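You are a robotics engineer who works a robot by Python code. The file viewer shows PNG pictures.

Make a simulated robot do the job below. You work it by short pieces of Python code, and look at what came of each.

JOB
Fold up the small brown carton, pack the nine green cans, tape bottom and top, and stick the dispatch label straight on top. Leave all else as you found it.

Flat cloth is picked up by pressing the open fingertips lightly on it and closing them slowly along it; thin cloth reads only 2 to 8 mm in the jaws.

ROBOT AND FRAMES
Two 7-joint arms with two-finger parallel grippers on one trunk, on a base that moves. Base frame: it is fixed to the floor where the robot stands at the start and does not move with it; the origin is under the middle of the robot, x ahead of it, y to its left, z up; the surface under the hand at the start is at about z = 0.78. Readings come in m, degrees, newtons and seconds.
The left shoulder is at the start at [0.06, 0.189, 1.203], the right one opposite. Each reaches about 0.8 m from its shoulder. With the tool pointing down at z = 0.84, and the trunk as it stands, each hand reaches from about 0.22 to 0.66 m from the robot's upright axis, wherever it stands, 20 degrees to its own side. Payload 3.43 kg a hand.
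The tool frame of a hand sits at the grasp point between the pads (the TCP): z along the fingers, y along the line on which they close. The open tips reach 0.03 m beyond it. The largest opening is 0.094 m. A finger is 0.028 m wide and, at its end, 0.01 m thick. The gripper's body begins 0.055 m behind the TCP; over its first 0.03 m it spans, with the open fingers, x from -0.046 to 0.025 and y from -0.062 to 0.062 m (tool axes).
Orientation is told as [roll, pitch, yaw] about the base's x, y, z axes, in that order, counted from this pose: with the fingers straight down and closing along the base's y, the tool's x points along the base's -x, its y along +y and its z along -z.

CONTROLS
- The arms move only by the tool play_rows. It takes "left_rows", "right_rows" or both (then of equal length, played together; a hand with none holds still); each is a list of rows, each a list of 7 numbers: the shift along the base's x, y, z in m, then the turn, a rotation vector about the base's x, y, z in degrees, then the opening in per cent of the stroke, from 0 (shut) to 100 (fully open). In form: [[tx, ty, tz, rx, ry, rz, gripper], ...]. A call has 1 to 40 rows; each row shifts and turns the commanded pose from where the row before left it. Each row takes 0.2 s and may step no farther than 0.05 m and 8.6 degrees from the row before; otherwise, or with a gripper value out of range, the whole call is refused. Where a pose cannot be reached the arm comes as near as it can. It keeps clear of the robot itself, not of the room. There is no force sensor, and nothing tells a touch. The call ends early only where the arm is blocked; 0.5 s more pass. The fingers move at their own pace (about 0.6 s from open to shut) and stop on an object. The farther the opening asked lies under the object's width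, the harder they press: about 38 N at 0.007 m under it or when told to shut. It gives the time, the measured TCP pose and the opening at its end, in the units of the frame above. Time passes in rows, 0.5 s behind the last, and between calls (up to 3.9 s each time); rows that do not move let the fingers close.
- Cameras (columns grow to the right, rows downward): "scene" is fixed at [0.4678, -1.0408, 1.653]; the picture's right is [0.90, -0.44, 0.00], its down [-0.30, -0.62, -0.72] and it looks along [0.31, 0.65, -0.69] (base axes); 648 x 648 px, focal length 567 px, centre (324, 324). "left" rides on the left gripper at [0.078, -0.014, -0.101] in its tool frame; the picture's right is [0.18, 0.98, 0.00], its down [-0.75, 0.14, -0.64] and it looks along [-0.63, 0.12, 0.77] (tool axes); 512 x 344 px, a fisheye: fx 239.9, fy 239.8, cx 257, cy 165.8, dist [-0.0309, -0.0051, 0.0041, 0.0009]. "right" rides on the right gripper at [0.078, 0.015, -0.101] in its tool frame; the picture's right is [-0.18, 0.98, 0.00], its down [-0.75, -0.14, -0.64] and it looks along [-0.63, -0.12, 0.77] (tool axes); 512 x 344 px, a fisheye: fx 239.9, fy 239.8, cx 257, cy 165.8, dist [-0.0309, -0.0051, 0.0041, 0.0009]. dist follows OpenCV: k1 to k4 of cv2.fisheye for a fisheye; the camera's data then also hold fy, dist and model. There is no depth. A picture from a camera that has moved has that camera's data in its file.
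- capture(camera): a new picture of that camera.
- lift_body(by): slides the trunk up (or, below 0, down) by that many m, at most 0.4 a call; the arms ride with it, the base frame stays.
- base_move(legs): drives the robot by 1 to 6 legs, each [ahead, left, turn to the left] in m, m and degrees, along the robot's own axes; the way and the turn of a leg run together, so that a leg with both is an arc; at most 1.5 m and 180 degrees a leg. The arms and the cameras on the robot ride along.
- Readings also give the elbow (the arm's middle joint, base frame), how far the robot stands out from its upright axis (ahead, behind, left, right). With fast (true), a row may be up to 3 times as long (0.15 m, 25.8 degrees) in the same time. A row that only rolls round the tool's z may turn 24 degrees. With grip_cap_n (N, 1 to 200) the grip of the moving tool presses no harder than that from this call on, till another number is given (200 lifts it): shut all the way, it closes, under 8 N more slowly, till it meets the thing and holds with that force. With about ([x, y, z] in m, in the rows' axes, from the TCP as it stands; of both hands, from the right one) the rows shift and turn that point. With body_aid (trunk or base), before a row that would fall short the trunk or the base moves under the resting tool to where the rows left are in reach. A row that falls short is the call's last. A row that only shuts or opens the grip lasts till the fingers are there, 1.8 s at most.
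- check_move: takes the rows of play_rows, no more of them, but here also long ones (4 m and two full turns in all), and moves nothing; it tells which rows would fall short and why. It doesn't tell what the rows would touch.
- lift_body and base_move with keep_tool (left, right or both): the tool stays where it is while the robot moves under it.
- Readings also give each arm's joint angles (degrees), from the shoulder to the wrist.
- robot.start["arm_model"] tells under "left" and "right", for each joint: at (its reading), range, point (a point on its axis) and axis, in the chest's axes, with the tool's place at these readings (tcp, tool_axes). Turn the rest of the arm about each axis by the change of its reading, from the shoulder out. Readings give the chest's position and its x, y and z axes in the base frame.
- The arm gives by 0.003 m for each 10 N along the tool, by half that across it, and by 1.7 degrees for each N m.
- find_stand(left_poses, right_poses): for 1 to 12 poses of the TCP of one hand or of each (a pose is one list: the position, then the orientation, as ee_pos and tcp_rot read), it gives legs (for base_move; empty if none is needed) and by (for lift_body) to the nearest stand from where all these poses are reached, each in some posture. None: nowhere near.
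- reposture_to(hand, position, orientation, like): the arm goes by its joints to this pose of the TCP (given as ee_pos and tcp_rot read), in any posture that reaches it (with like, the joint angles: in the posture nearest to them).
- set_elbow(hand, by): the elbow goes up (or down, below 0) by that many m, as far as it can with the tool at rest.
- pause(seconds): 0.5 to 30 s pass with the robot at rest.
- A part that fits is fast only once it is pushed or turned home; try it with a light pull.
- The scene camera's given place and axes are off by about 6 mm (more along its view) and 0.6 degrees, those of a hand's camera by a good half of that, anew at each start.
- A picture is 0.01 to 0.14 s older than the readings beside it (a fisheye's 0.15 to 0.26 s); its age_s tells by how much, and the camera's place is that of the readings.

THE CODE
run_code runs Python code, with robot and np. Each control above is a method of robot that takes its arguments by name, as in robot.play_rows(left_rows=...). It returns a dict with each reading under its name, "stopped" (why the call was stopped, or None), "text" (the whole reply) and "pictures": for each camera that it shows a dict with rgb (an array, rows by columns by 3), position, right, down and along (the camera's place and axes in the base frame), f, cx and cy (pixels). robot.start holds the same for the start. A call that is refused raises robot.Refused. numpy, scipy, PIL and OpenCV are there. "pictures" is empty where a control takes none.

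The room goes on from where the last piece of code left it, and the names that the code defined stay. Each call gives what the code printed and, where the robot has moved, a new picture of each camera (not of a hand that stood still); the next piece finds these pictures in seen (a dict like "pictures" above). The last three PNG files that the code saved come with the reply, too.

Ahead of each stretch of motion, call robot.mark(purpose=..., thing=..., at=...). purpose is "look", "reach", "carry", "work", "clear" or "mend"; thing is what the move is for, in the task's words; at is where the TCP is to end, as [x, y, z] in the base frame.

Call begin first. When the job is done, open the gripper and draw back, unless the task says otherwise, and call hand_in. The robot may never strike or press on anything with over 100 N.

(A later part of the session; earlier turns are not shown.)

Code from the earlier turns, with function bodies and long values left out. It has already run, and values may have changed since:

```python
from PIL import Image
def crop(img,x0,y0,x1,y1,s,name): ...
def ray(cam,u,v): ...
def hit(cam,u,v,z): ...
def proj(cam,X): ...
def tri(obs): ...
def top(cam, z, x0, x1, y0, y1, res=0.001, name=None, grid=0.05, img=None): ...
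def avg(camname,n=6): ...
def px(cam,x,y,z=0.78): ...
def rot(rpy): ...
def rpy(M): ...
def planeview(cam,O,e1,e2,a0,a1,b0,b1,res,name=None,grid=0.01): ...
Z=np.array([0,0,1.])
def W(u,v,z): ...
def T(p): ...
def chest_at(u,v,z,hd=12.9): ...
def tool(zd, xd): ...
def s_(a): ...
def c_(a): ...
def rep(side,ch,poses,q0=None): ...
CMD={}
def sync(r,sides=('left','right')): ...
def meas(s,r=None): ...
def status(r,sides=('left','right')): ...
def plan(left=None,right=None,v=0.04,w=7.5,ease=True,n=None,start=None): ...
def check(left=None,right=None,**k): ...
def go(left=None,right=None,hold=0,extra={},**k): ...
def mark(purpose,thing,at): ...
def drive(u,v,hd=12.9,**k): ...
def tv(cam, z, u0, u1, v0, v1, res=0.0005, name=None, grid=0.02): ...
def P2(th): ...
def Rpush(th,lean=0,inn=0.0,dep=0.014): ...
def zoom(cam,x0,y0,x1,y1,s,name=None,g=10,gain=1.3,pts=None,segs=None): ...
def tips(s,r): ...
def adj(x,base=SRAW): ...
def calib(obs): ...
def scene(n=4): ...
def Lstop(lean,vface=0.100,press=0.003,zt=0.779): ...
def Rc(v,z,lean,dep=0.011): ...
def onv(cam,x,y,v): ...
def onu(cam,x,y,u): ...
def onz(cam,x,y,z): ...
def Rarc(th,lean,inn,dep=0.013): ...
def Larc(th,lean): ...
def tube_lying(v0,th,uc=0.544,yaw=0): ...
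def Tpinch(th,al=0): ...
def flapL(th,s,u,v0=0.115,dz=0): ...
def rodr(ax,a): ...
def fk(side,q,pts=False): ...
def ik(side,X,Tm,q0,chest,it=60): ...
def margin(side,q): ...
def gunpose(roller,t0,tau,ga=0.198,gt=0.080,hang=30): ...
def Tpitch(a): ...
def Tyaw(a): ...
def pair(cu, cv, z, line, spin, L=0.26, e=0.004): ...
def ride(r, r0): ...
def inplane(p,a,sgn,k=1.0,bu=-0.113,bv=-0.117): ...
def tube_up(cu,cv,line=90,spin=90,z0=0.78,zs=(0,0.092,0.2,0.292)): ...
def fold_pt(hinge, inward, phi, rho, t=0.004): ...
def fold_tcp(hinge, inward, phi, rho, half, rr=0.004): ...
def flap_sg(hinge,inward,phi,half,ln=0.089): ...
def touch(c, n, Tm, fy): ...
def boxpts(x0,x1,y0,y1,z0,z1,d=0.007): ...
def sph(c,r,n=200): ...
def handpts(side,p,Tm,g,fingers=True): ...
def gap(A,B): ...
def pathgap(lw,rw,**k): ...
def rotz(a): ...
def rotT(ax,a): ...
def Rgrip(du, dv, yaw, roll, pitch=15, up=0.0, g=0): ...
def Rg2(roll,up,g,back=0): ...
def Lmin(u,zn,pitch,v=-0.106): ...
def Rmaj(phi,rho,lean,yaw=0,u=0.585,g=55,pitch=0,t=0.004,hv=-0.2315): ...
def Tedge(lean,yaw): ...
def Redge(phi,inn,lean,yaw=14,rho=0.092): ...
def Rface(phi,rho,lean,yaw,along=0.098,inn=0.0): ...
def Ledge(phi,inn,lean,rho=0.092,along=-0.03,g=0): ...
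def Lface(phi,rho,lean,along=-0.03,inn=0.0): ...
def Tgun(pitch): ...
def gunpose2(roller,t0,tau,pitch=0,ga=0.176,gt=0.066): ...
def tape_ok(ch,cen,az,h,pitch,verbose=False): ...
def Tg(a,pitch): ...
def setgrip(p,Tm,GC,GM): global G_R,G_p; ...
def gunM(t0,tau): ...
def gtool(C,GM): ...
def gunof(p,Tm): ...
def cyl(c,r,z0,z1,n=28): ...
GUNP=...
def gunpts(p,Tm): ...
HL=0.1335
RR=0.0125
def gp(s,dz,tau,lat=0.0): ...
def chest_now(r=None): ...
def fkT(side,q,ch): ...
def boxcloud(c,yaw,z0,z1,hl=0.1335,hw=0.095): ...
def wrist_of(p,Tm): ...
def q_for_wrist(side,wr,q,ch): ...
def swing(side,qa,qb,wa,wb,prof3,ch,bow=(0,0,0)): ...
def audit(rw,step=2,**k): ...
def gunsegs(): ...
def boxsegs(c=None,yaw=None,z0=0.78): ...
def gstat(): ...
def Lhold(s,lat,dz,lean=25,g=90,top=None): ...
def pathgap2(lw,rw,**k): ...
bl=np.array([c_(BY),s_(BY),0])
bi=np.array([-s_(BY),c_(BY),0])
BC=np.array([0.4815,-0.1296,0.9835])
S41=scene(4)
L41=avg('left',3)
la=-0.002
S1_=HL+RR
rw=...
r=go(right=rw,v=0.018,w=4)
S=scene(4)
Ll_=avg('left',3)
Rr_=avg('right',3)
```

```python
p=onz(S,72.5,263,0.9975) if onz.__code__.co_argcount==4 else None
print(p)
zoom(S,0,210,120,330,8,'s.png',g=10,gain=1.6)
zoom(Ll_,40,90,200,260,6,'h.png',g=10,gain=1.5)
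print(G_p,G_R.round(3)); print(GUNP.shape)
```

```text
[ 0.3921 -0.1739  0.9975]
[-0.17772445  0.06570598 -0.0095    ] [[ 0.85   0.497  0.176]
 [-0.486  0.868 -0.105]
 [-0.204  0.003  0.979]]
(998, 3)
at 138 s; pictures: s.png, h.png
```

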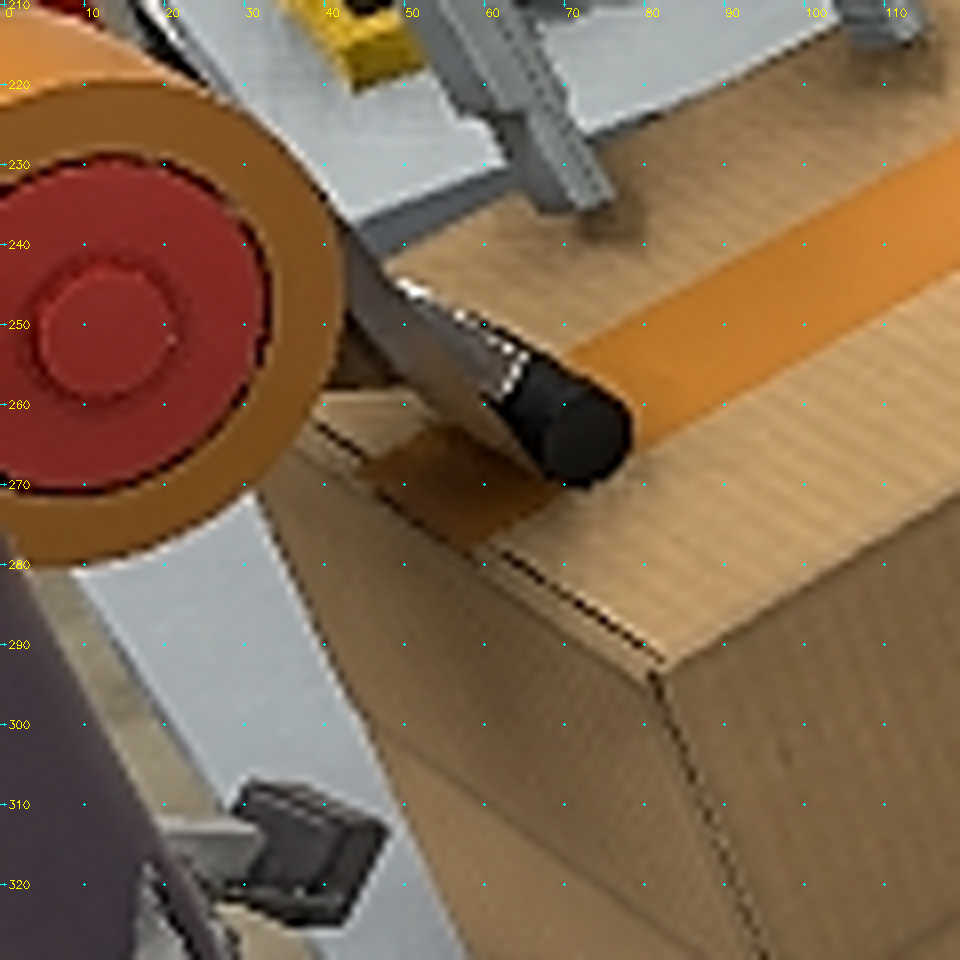

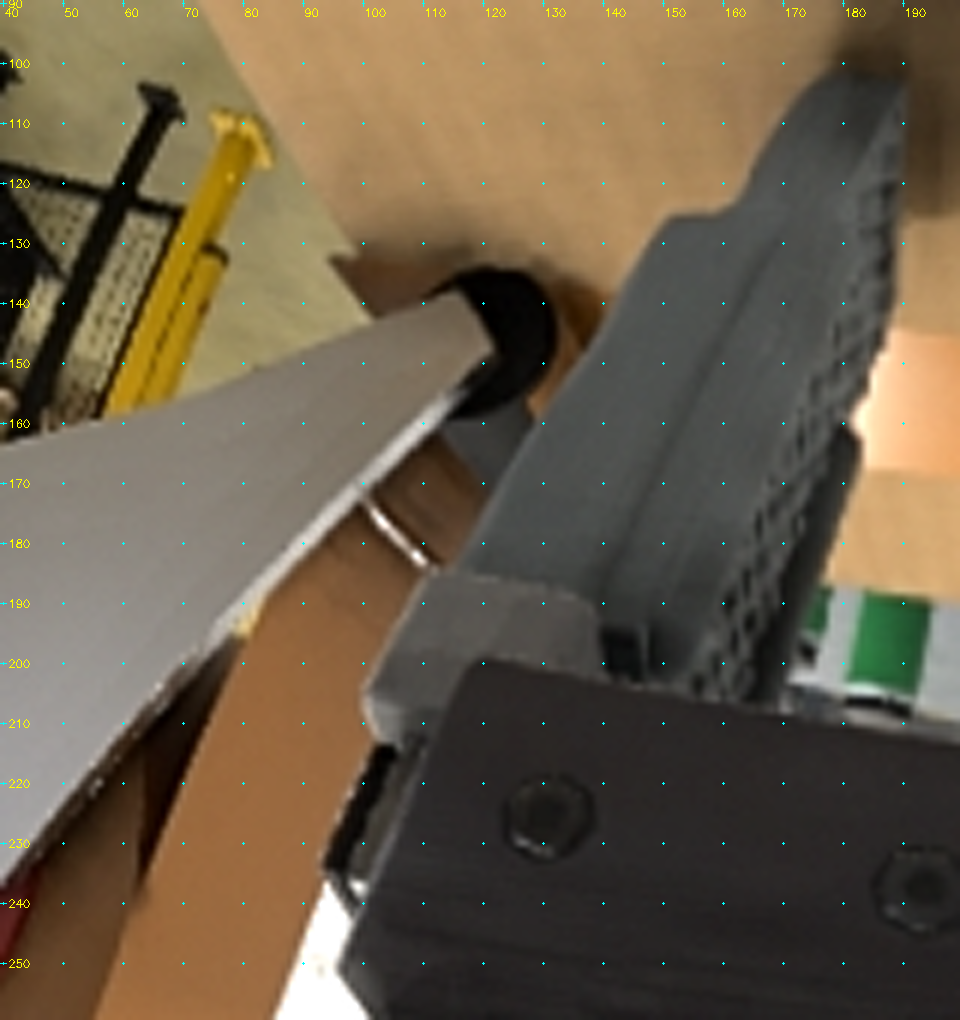

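```python
rw=[gp(0.134,-0.02,-23,la),gp(0.124,0.011,-21,la)]
mark('mend','tape gun, twisted in the jaws',rw[-1][0])
r=go(right=rw,v=0.018,w=4); gstat()
S=scene(4); Ll_=avg('left',3); Rr_=avg('right',3)
zoom(S,0,180,150,330,7,'s.png',g=10,gain=1.5,segs=gunsegs())
a=zoom(Rr_,0,0,512,344,2,None,g=0,gain=1.3,segs=gunsegs()); b=zoom(Ll_,0,0,512,344,2,None,g=0,gain=1.3,segs=gunsegs())
Image.fromarray(np.vstack([a,b])).save('h.png')
```

```text
right uvz [ 0.2407 -0.1957  1.1408] err mm [-1.   2.   3.9] deg [-0.  -0.3  1.1] w 0.0264 q [10, 12, 76, 85, -106, -85, -44]
t 139.3 base [-0.064 -0.162] 13.0 chest z 1.3021
roller s 0.1241 lat 0.0024 dz 0.0155 tau -21.3 | give s 0.1 lat 4.4 z 4.5 tau -0.3
at 139 s; pictures: scene, right, s.png, h.png
```

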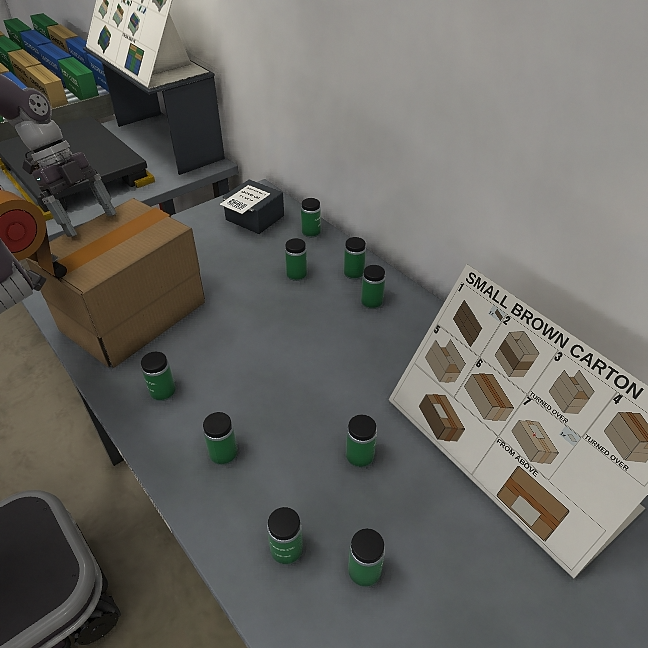

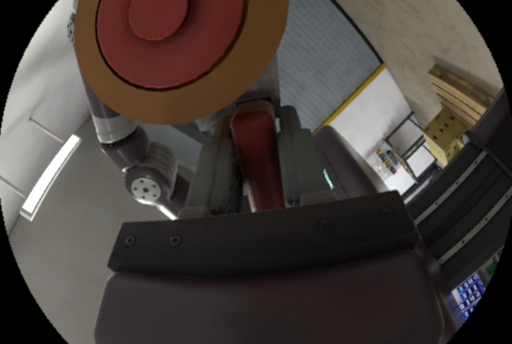

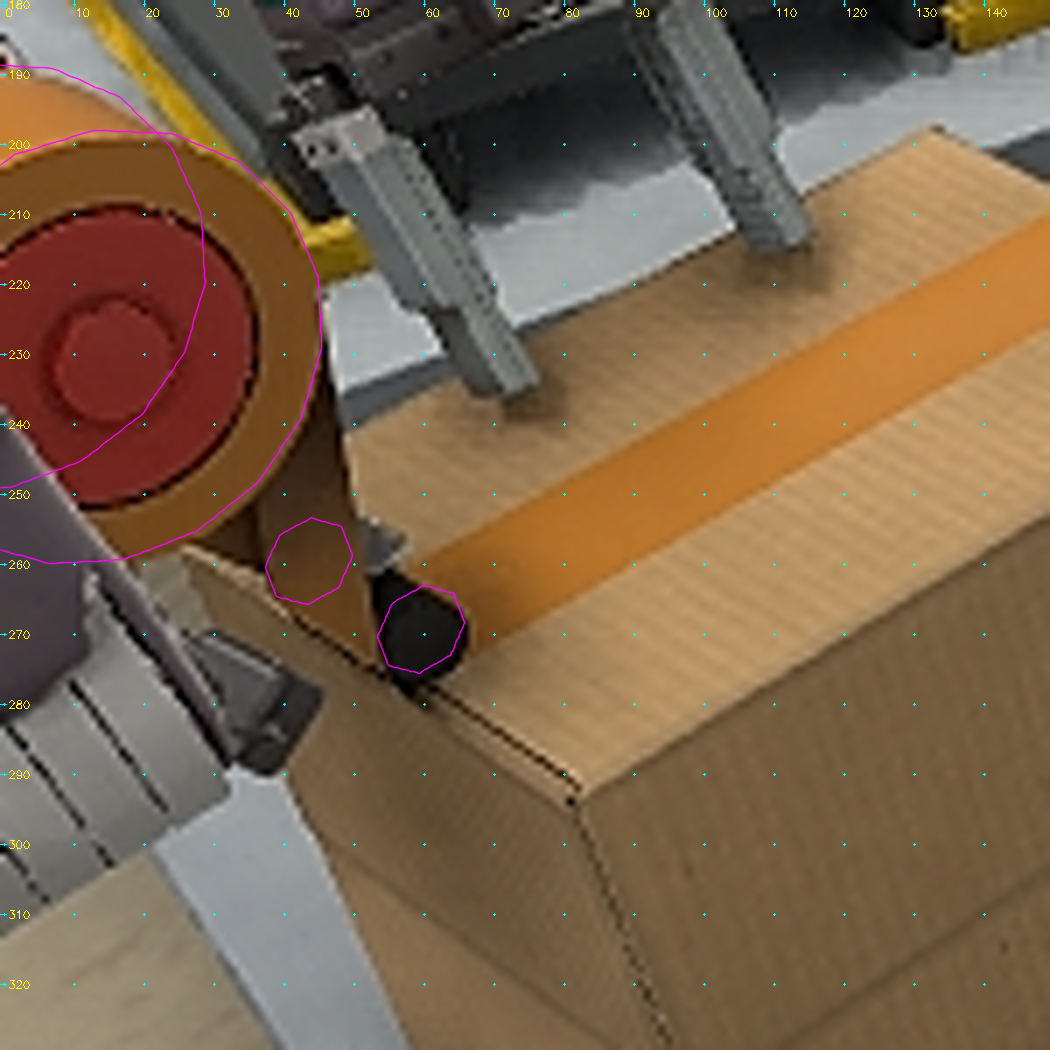

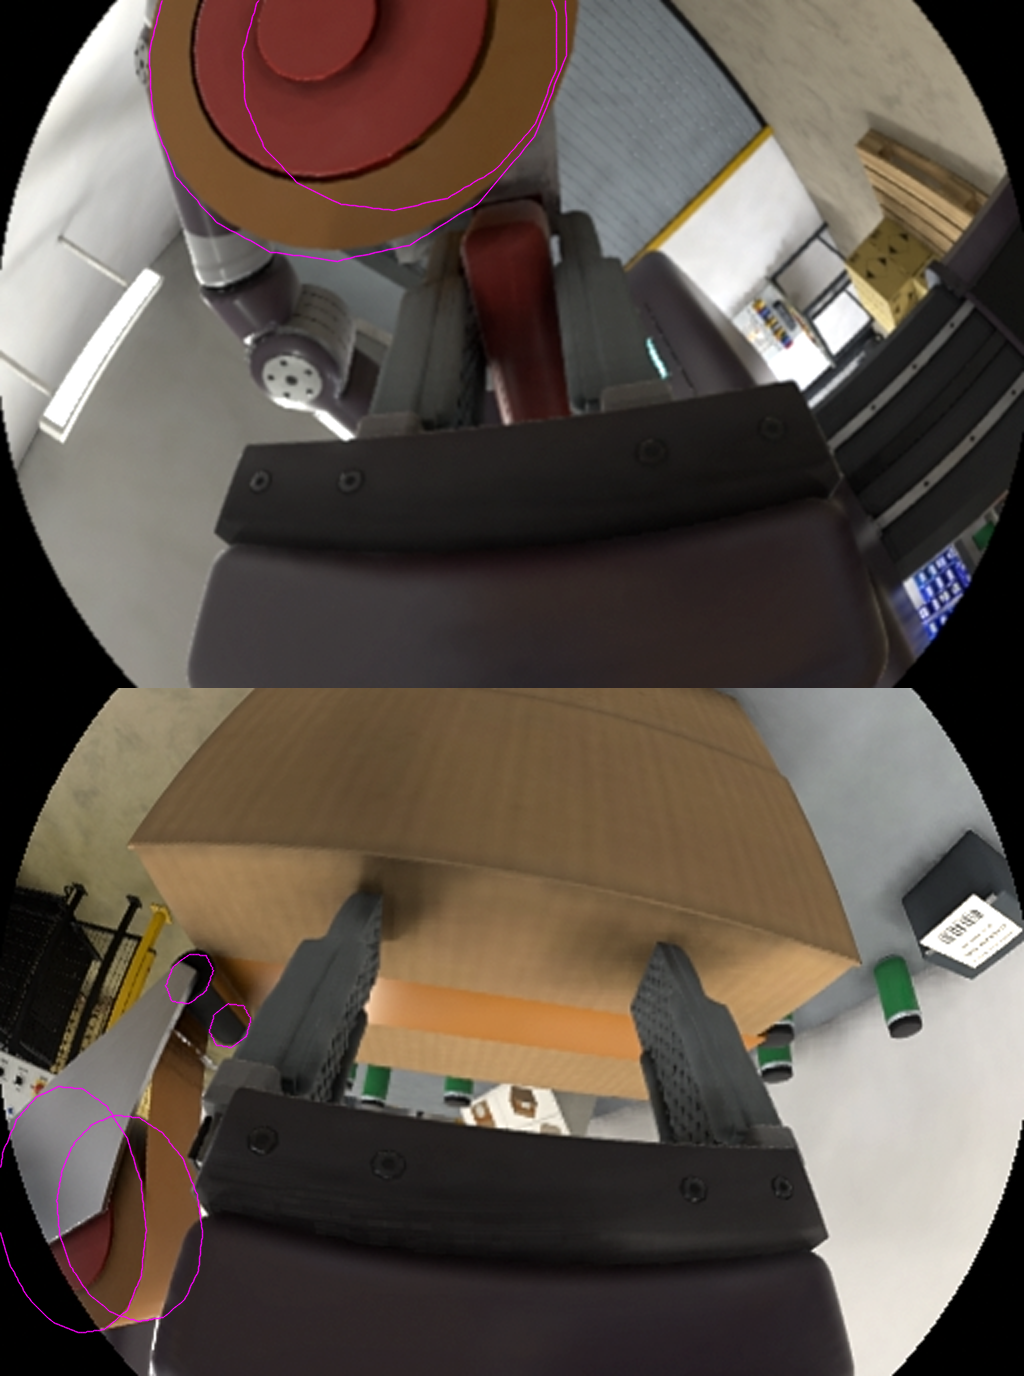

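```python
CMD['right'][0]=CMD['right'][0]+np.array([0,0,0.003])+bi*0.003
la=0.001
rw=[gp(0.133,0.0135,-21,la),gp(0.139,0.011,-21,la),gp(0.1435,0.0062,-21,la),gp(0.1448,0.0,-22,la),gp(0.1425,-0.012,-23,la)]
mark('work','tape round the near edge and down the wall',gp(0.141,-0.05,-25,la)[0])
r=go(right=rw,v=0.006,w=3); gstat()
ok=r['right_gripper_width']<0.0275
S=scene(4)
zoom(S,0,200,150,350,7,'s.png',g=10,gain=1.5,segs=gunsegs())
```

```text
right uvz [ 0.2193 -0.2025  1.1094] err mm [ 1.1 -2.4 -0. ] deg [ 0.2 -0.3  0.7] w 0.0264 q [13, 16, 80, 82, -107, -84, -53]
t 141.5 base [-0.064 -0.162] 13.0 chest z 1.3021
roller s 0.1412 lat 0.0002 dz -0.0112 tau -23.4 | give s -1.3 lat -0.8 z 0.8 tau -0.4
at 142 s; pictures: scene, right, s.png
```

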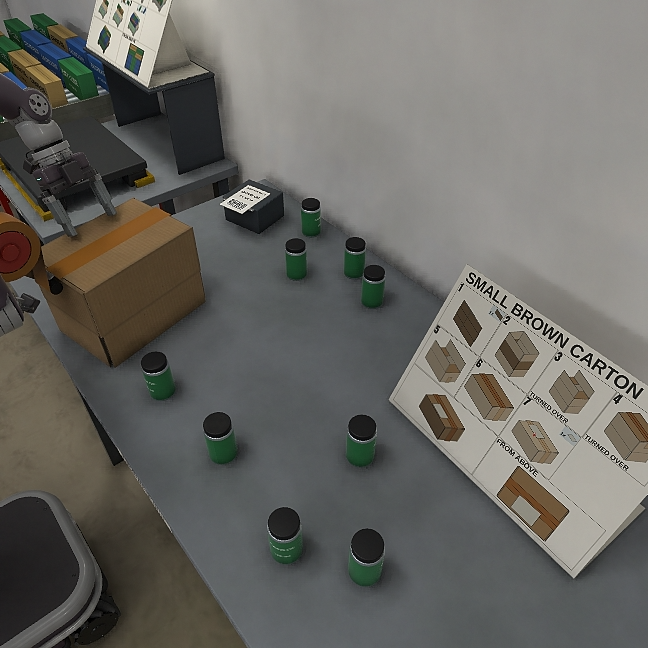

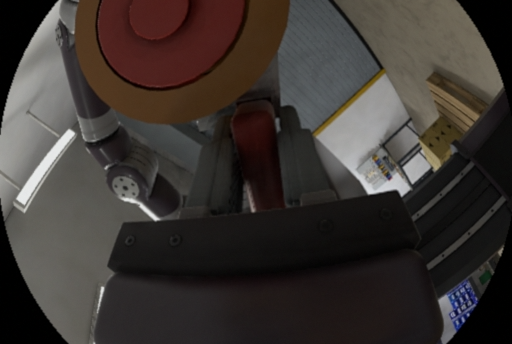

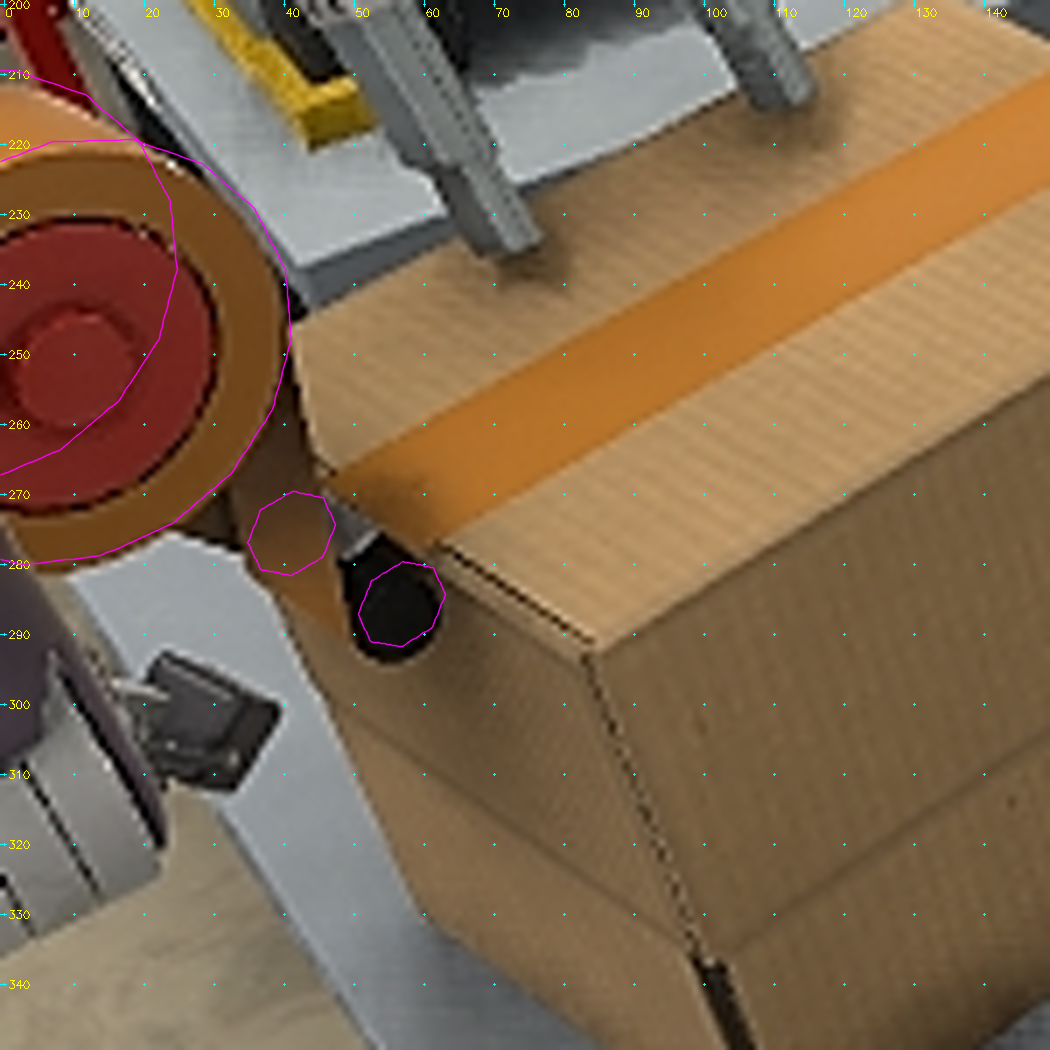

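```python
rw=[gp(0.140,-0.028,-24,la),gp(0.139,-0.052,-25,la)]
r=go(right=rw,v=0.012,w=3); gstat()
S=scene(4); Ll_=avg('left',3)
zoom(S,0,220,150,370,7,'s.png',g=10,gain=1.7,segs=gunsegs())
zoom(Ll_,0,60,220,280,5,'h.png',g=10,gain=1.5)
for t in (-15,-5,0,5,10,15,20,25):
    p=gp(0.139,-0.052,t,la); pts=gunpts(*p[:2]); d=pts-BC; s=-d@bl
    m=(pts[:,2]<0.99); print(t, 'TCP',p[0].round(3),'min s below top',s[m].min().round(4),'min s above top',s[~m].min().round(4), 'zmin of those with s<HL',pts[s<HL,2].min().round(3) if (s<HL).any() else None)
```

```text
right uvz [ 0.2182 -0.2027  1.062 ] err mm [ 1.2 -2.4 -2.8] deg [ 0.  -0.1  0.8] w 0.0264 q [13, 28, 81, 73, -107, -83, -57]
t 143.0 base [-0.064 -0.162] 13.0 chest z 1.3021
roller s 0.1383 lat 0.0004 dz -0.0546 tau -25.1 | give s -0.7 lat -0.6 z -2.6 tau -0.1
-15 TCP [ 0.242 -0.195  1.086] min s below top 0.1274 min s above top 0.1162 zmin of those with s<HL 0.923
-5 TCP [ 0.269 -0.188  1.103] min s below top 0.127 min s above top 0.0956 zmin of those with s<HL 0.922
0 TCP [ 0.284 -0.185  1.109] min s below top 0.1265 min s above top 0.085 zmin of those with s<HL 0.921
5 TCP [ 0.299 -0.181  1.114] min s below top 0.1244 min s above top 0.0746 zmin of those with s<HL 0.925
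10 TCP [ 0.315 -0.177  1.118] min s below top 0.1224 min s above top 0.0641 zmin of those with s<HL 0.924
15 TCP [ 0.331 -0.174  1.12 ] min s below top 0.1206 min s above top 0.0538 zmin of those with s<HL 0.923
20 TCP [ 0.347 -0.17   1.121] min s below top 0.1189 min s above top 0.0439 zmin of those with s<HL 0.922
25 TCP [ 0.363 -0.166  1.12 ] min s below top 0.0733 min s above top 0.0341 zmin of those with s<HL 0.922
at 143 s; pictures: scene, right, s.png, h.png
```

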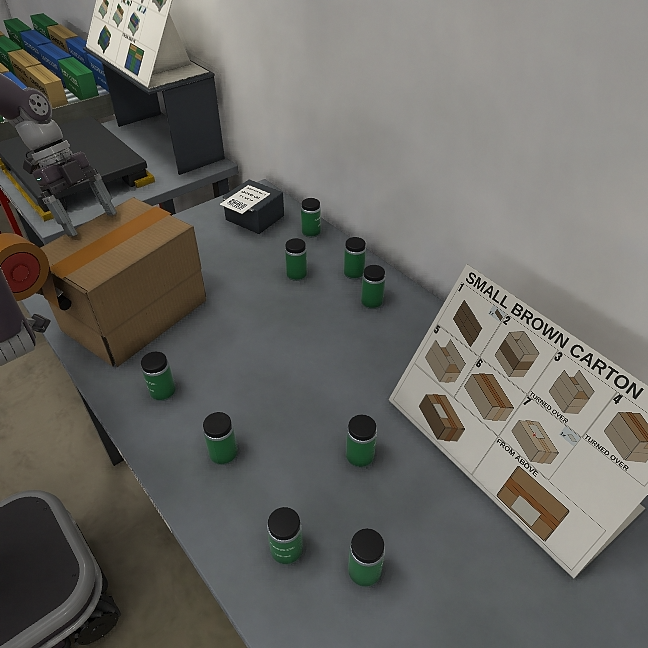

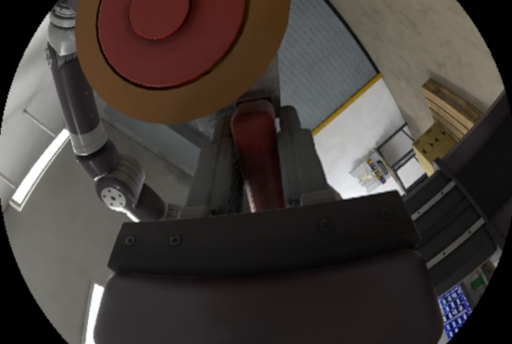

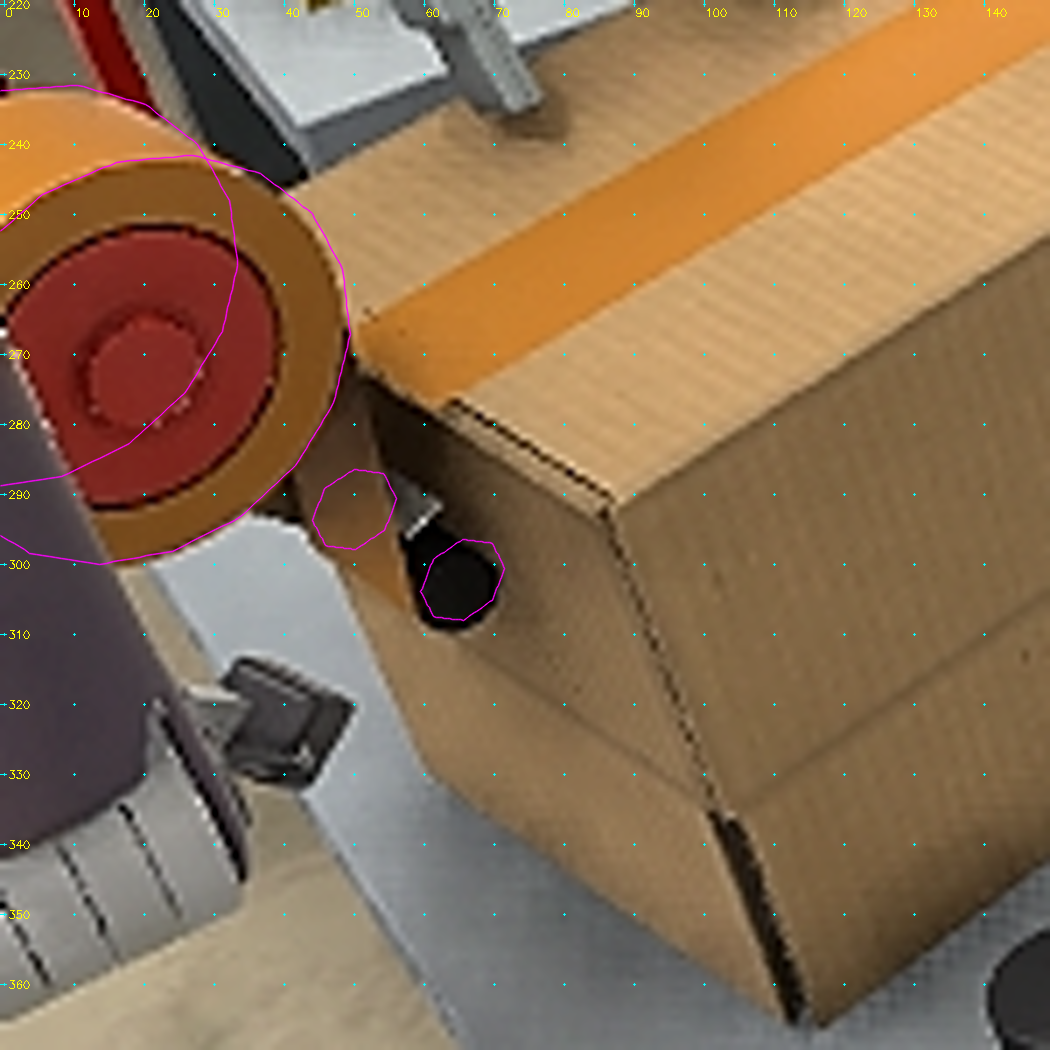

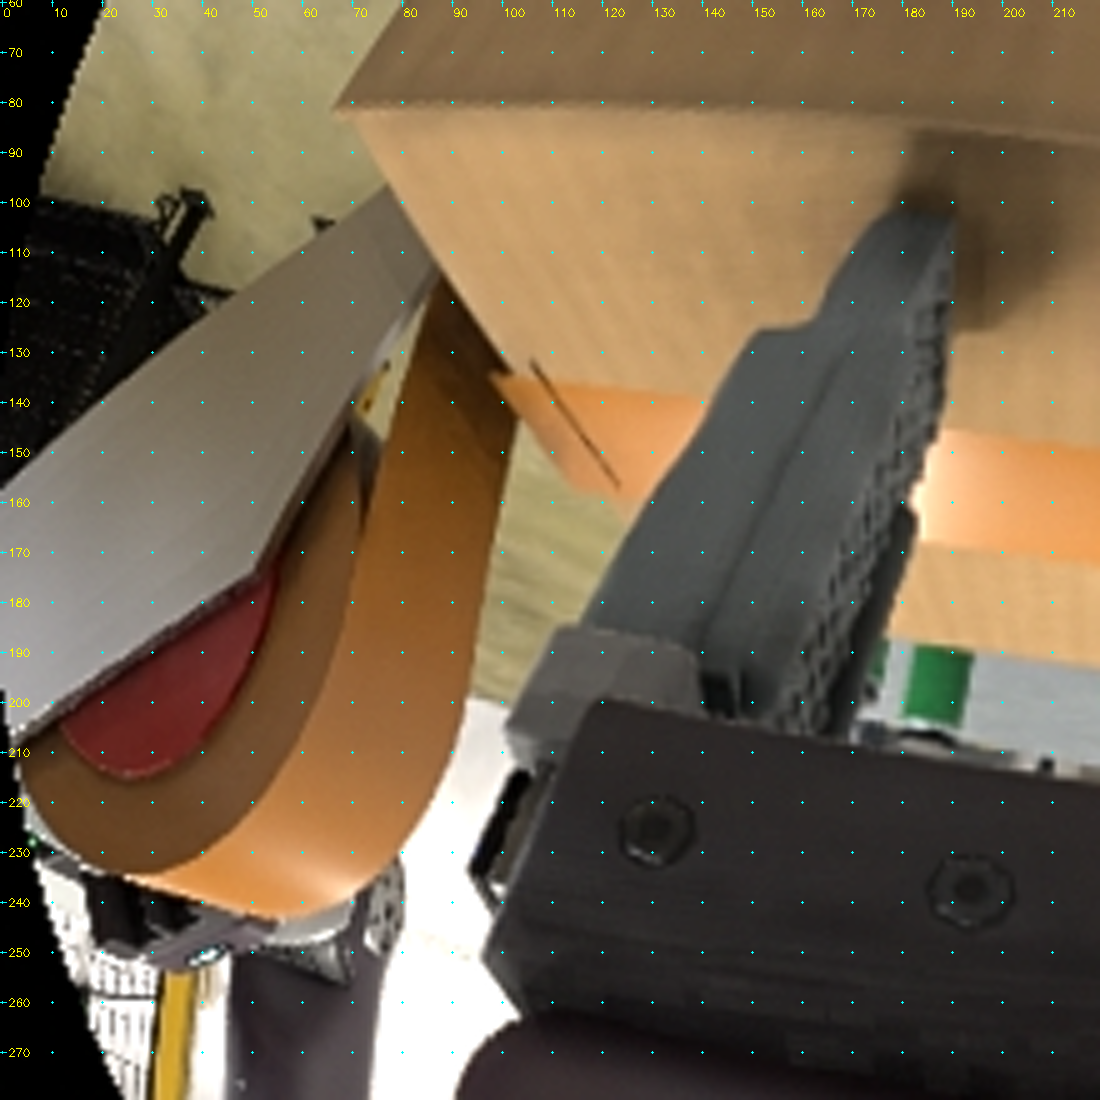

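```python
zoom(S,20,180,220,380,5,'s.png',g=10,gain=1.5,segs=boxsegs())
for n,(x,y) in dict(nr=(86.5,291.3)).items(): print(n,onz(S,x,y,0.9835))
print([ (a[0].round(4)) for a in boxsegs()[4:]])
status(r)
```

```text
nr [ 0.383  -0.2495  0.9835]
[array([ 0.5899, -0.0071,  0.9835]), array([ 0.6331, -0.1911,  0.9835]), array([ 0.3731, -0.2521,  0.9835]), array([ 0.3299, -0.0681,  0.9835])]
left uvz [ 0.4752 -0.053   1.0169] err mm [2.2 1.4 4.3] deg [-0.4 -0.1  0.4] w 0.0843 q [1, 36, 62, 39, 37, 44, -105]
right uvz [ 0.2182 -0.2027  1.062 ] err mm [ 1.2 -2.4 -2.8] deg [ 0.  -0.1  0.8] w 0.0264 q [13, 28, 81, 73, -107, -83, -57]
t 143.0 base [-0.064 -0.162] 13.0 chest z 1.3021
at 143 s; pictures: s.png
```

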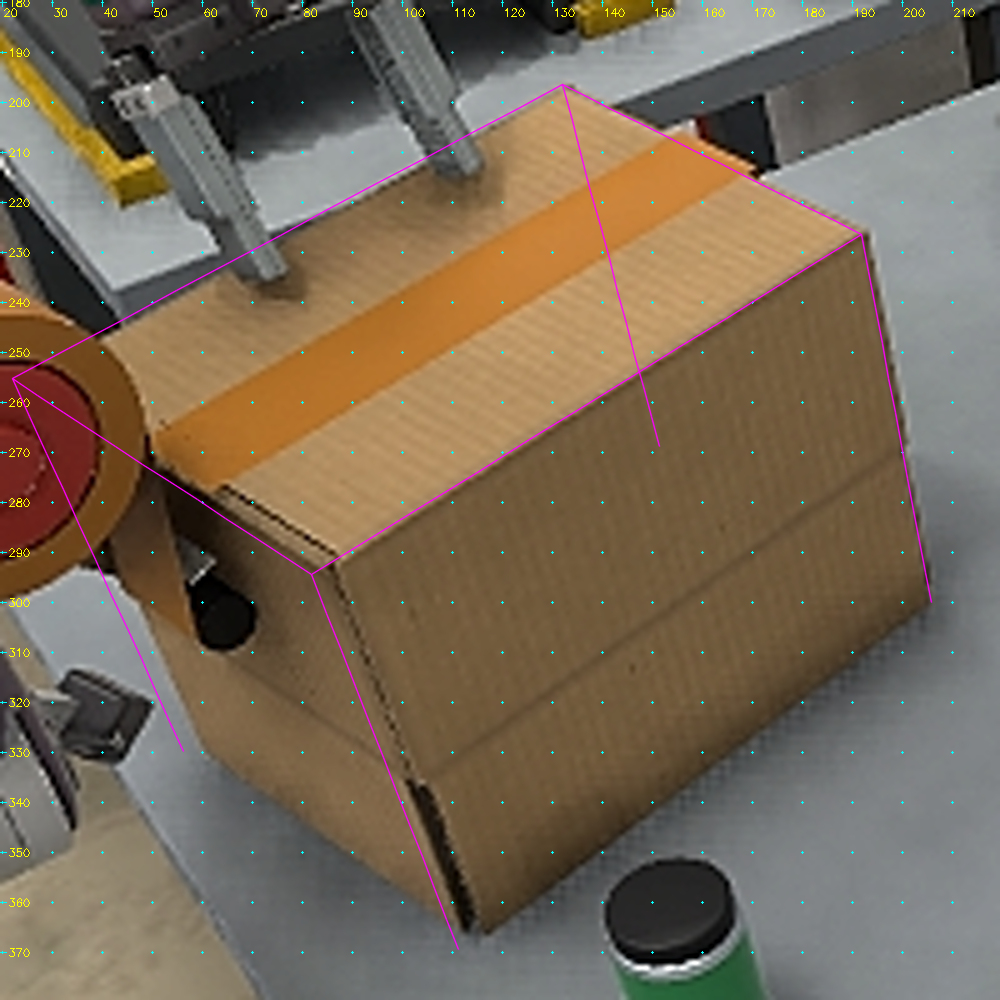

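```python
rw=[gp(0.1385,-0.053,-10,la),gp(0.138,-0.053,3,la),gp(0.139,-0.053,16,la)]
pl=CMD['left'][0]
lw=[(pl-Z*0.002,None,None),(pl-Z*0.002,None,None),(pl-Z*0.002,None,None)]
check(left=lw,right=rw,v=0.018,w=5); print(pathgap2(lw,rw,v=0.018,w=5))
mark('work','cut the tape with the gun blade',rw[-1][0])
r=go(left=lw,right=rw,v=0.018,w=5); gstat()
S=scene(4); Ll_=avg('left',3)
zoom(S,0,200,150,350,7,'s.png',g=10,gain=1.7,segs=gunsegs())
zoom(Ll_,0,60,220,280,5,'h.png',g=10,gain=1.5)
```

```text
10 rows: every row is in reach
[91, 83, 76, 69, 61, 54, 48, 42, 38, 37]
left uvz [ 0.4733 -0.053   1.0163] err mm [0.3 1.4 5.7] deg [-0.2 -0.   0.2] w 0.0838 q [1, 37, 61, 39, 37, 44, -105]
right uvz [ 0.3321 -0.1753  1.1234] err mm [-2.3 -2.4  3.9] deg [ 1.1 -0.3  0.9] w 0.0264 q [3, 34, 56, 70, -107, -85, 6]
t 145.3 base [-0.064 -0.162] 13.0 chest z 1.3028
roller s 0.1403 lat 0.0027 dz -0.0487 tau 15.5 | give s 1.3 lat 1.7 z 4.3 tau -0.5
at 145 s; pictures: scene, right, s.png, h.png
```

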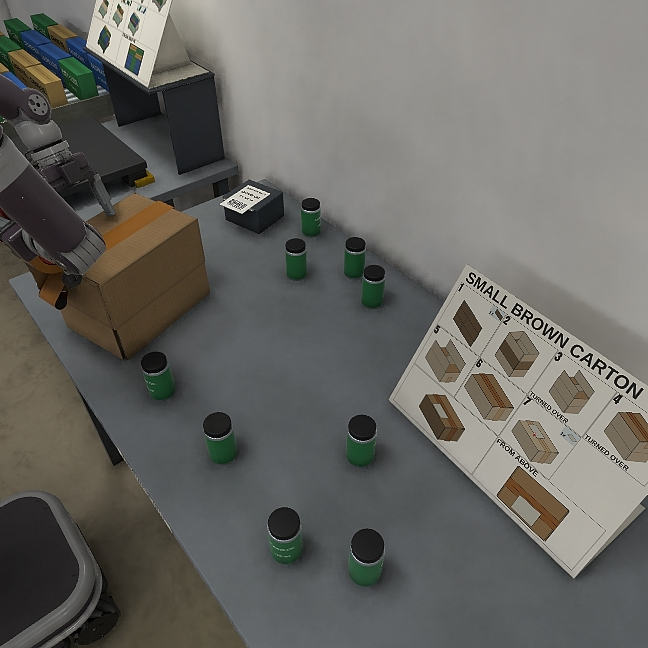

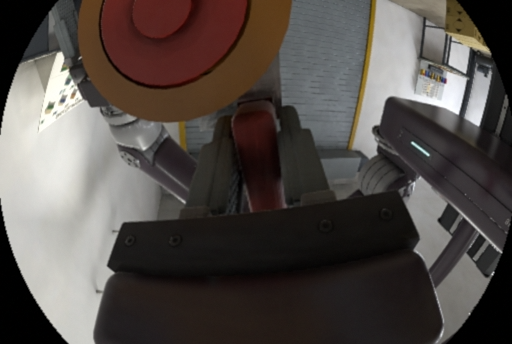

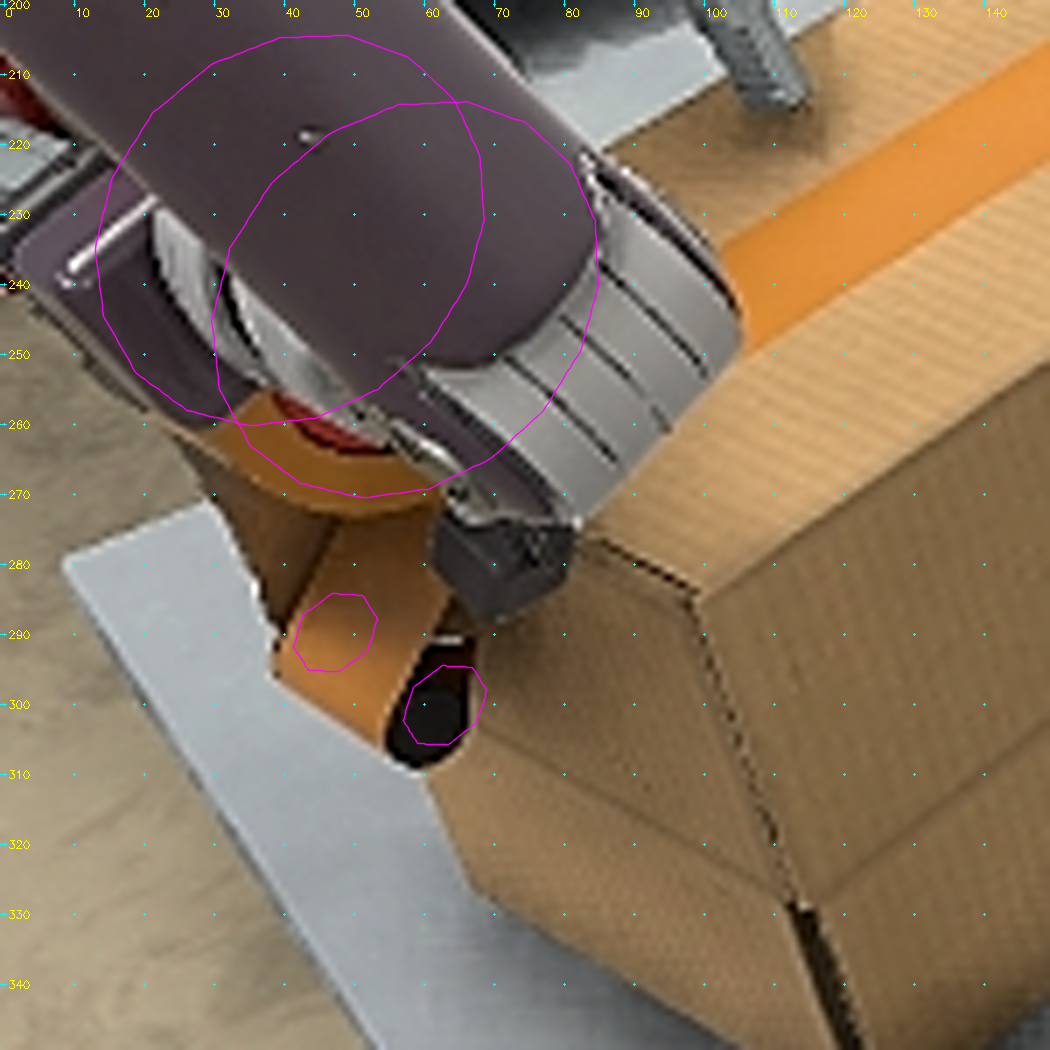

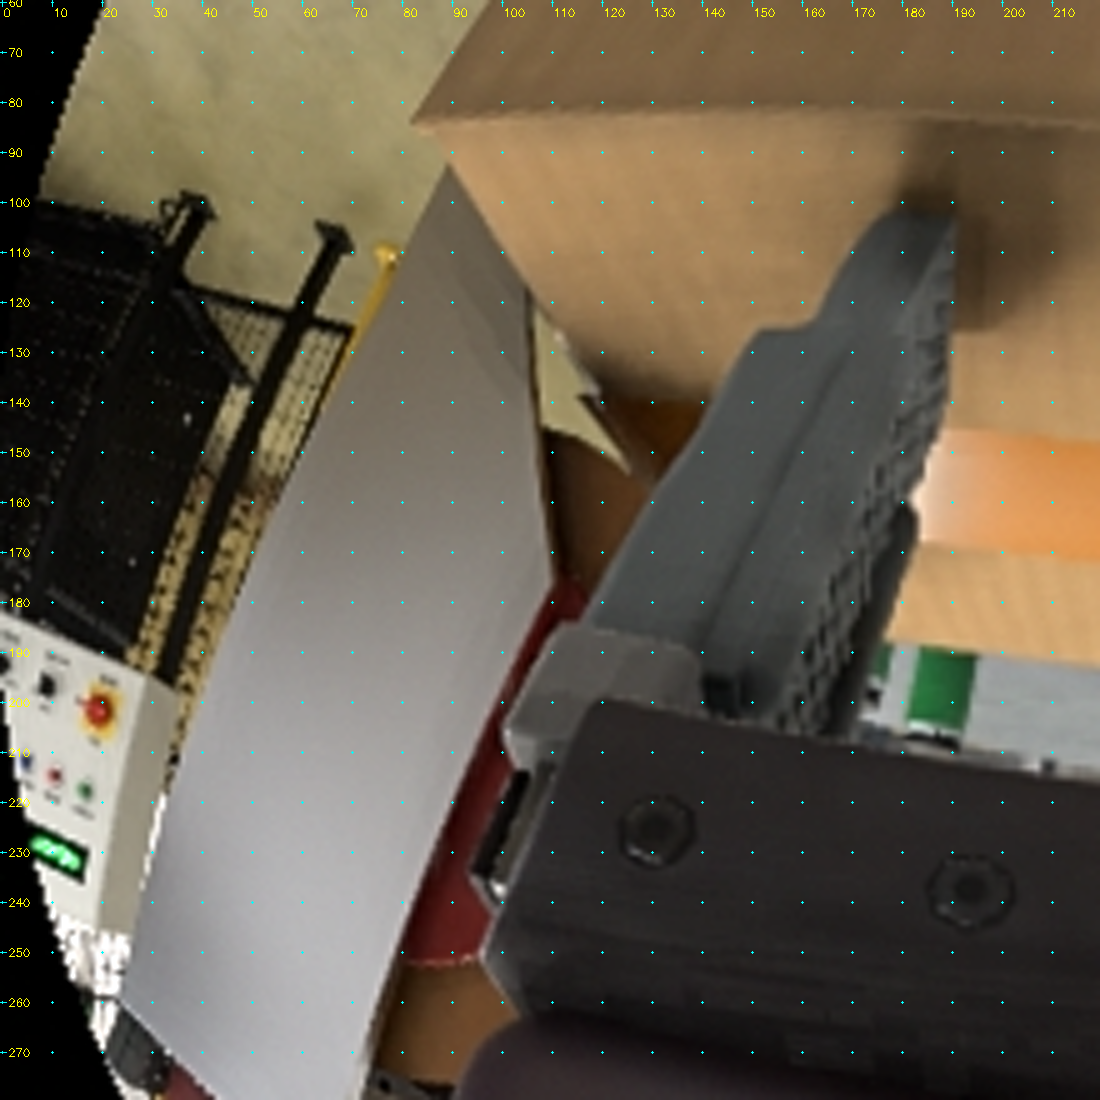

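```python
S=scene(8)
zoom(S,30,260,100,330,14,'s.png',g=10,gain=3.0)
zoom(S,20,180,220,380,5,'s2.png',g=10,gain=1.5)
p,Tm=meas('right'); hp=handpts('right',p,Tm,28); print('hand lowest',hp[np.argmin(hp[:,2])].round(3)); print('cam',T(seen['right']['position']).round(3))
```

```text
hand lowest [ 0.349 -0.287  1.03 ]
cam [ 0.358 -0.286  1.065]
at 145 s; pictures: s.png, s2.png
```

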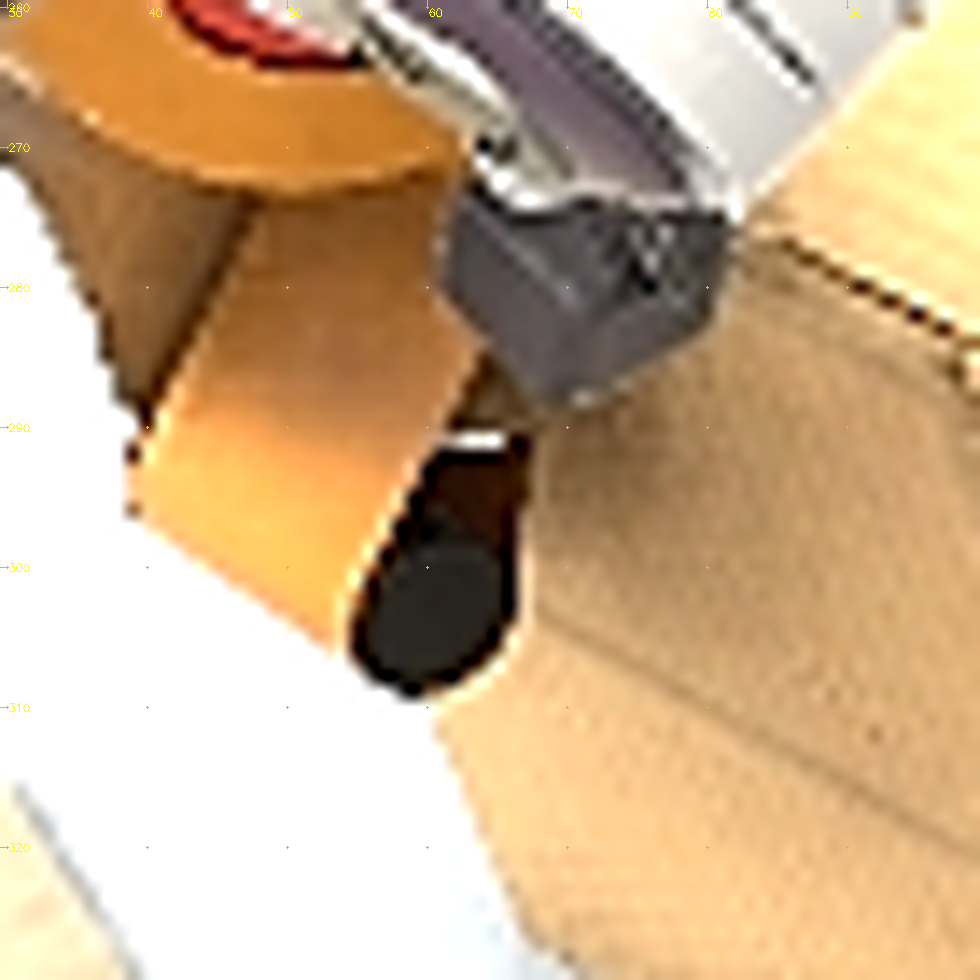

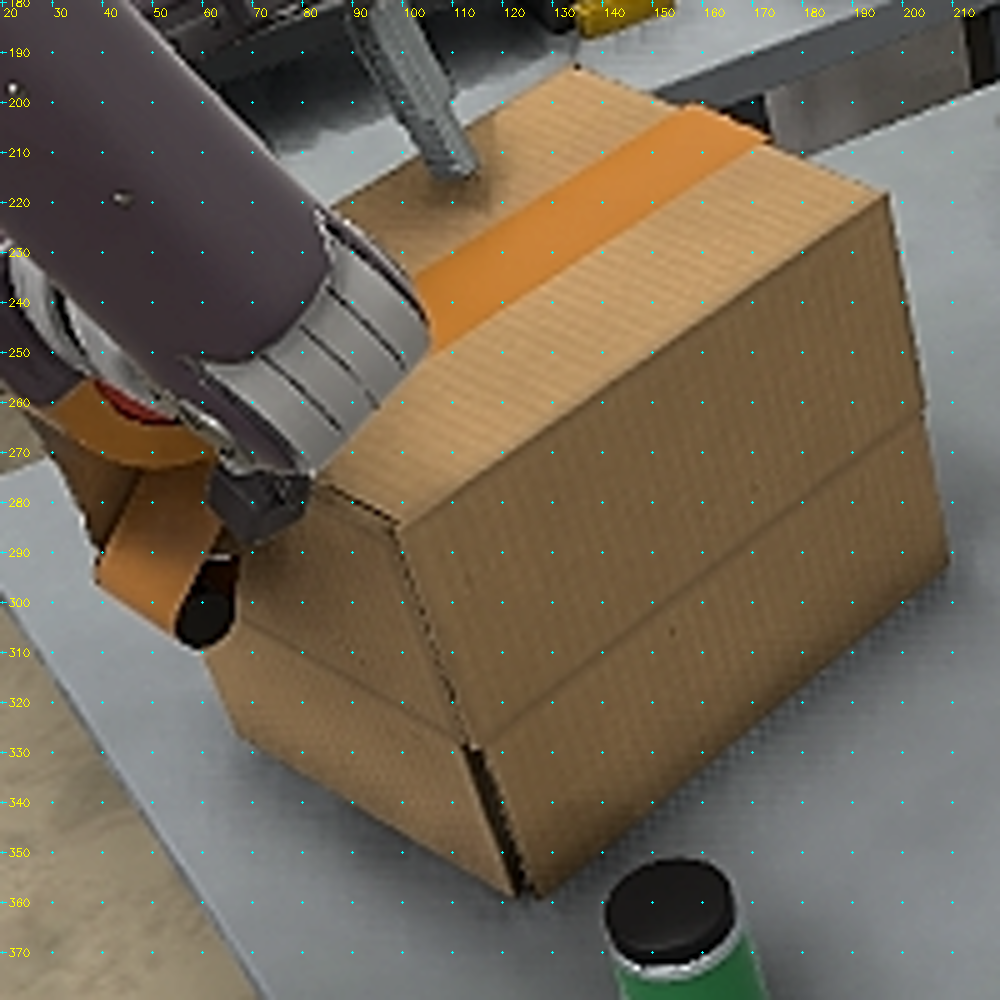

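```python
nr,fr,fl=[onz(S,x,y,0.9835) for x,y in [(98.7,285),(197,218.3),(134.5,192.8)]]
print(nr,fr,fl,np.linalg.norm(fr-nr),np.linalg.norm(fr-fl))
d=fr-nr; print(np.degrees(np.arctan2(d[1],d[0]))); d=fl-fr; print(np.degrees(np.arctan2(d[1],d[0]))-90)
c=(nr+fl)/2; print(c)
C,GM=gunof(*meas('right')); print('roller',C,'roll',C+GM@np.array([-0.1205,0,0]))
nl=nr+fl-fr; nm=(nr+nl)/2; print('near mid',nm,'s',-(nm-BC)@bl,'lat',(nm-BC)@bi)
# roller end from the picture on plane lat=-0.0245
def onplane(cam,x,y,p0,n):
    d=T(ray(cam,x,y)); p=T(cam['position']); return p+d*((np.array(p0)-p)@n)/(d@n)
e=onplane(S,60.3,303,C-bi*0.0245,bi); print('roller from pic: s',-(e-BC)@bl,'dz',e[2]-BC[2])
e=onplane(S,67,290.8,C-bi*0.0245,bi); print('blade from pic: s',-(e-BC)@bl,'dz',e[2]-BC[2])
Rr_=avg('right',3); zoom(Rr_,0,0,512,344,2,'h.png',g=0,gain=1.3,segs=gunsegs())
```

```text
[ 0.4073 -0.2468  0.9835] [ 0.6565 -0.1727  0.9835] [0.6009 0.0027 0.9835] 0.259983557172372 0.1840014130380525
16.55992603058487
17.588080791788883
[ 0.5041  -0.12205  0.9835 ]
roller [ 0.3443273  -0.15895891  0.93478041] roll [ 0.37602421 -0.15309565  1.05088889]
near mid [ 0.3795 -0.1591  0.9835] s 0.10604139876132668 lat -0.005428788883471349
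roller from pic: s 0.14677901602694848 dz -0.05132157988497921
blade from pic: s 0.12612928281144942 dz -0.03498892330881276
at 145 s; pictures: h.png
```

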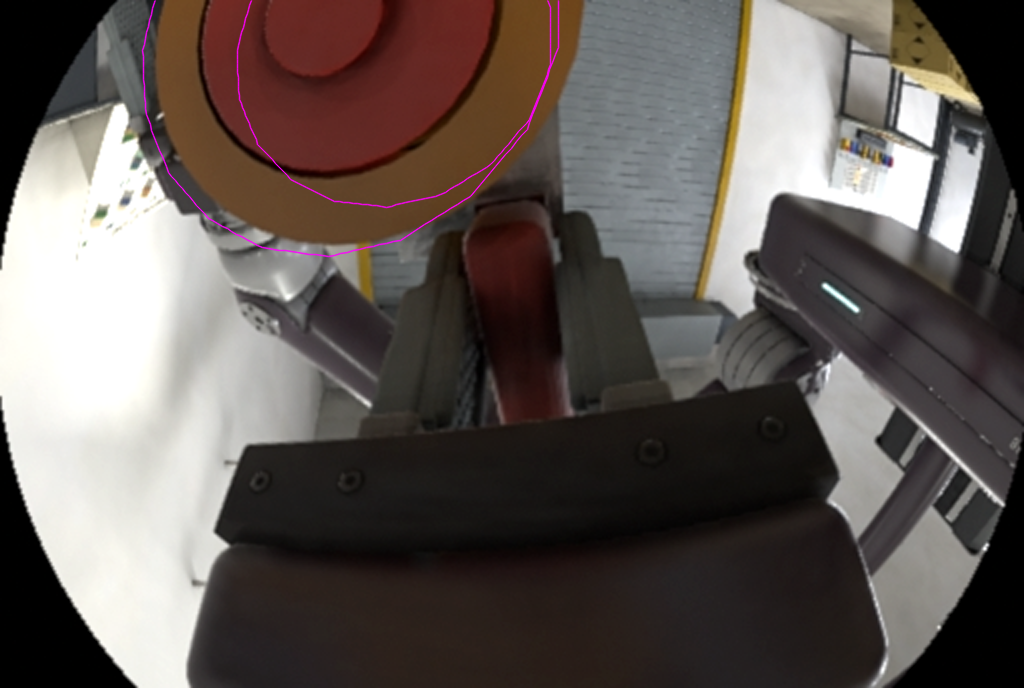

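```python
rw=[gp(0.165,-0.05,10,la),gp(0.195,-0.035,6,la)]
mark('clear','tape gun off the carton',rw[-1][0])
r=go(right=rw,v=0.025,w=5); gstat()
S=scene(6); Ll_=avg('left',3)
zoom(S,0,210,150,360,7,'s.png',g=10,gain=1.7)
zoom(Ll_,0,60,220,280,5,'h.png',g=10,gain=1.5)
```

```text
right uvz [ 0.2498 -0.1935  1.1307] err mm [ 1.8 -0.4 -1.4] deg [ 0.6 -1.1  0.6] w 0.0264 q [8, 16, 70, 85, -108, -82, -17]
t 147.1 base [-0.064 -0.162] 13.0 chest z 1.3014
roller s 0.1896 lat 0.0019 dz -0.0353 tau 4.8 | give s -5.4 lat 0.9 z -0.3 tau -1.2
at 147 s; pictures: scene, right, s.png, h.png
```

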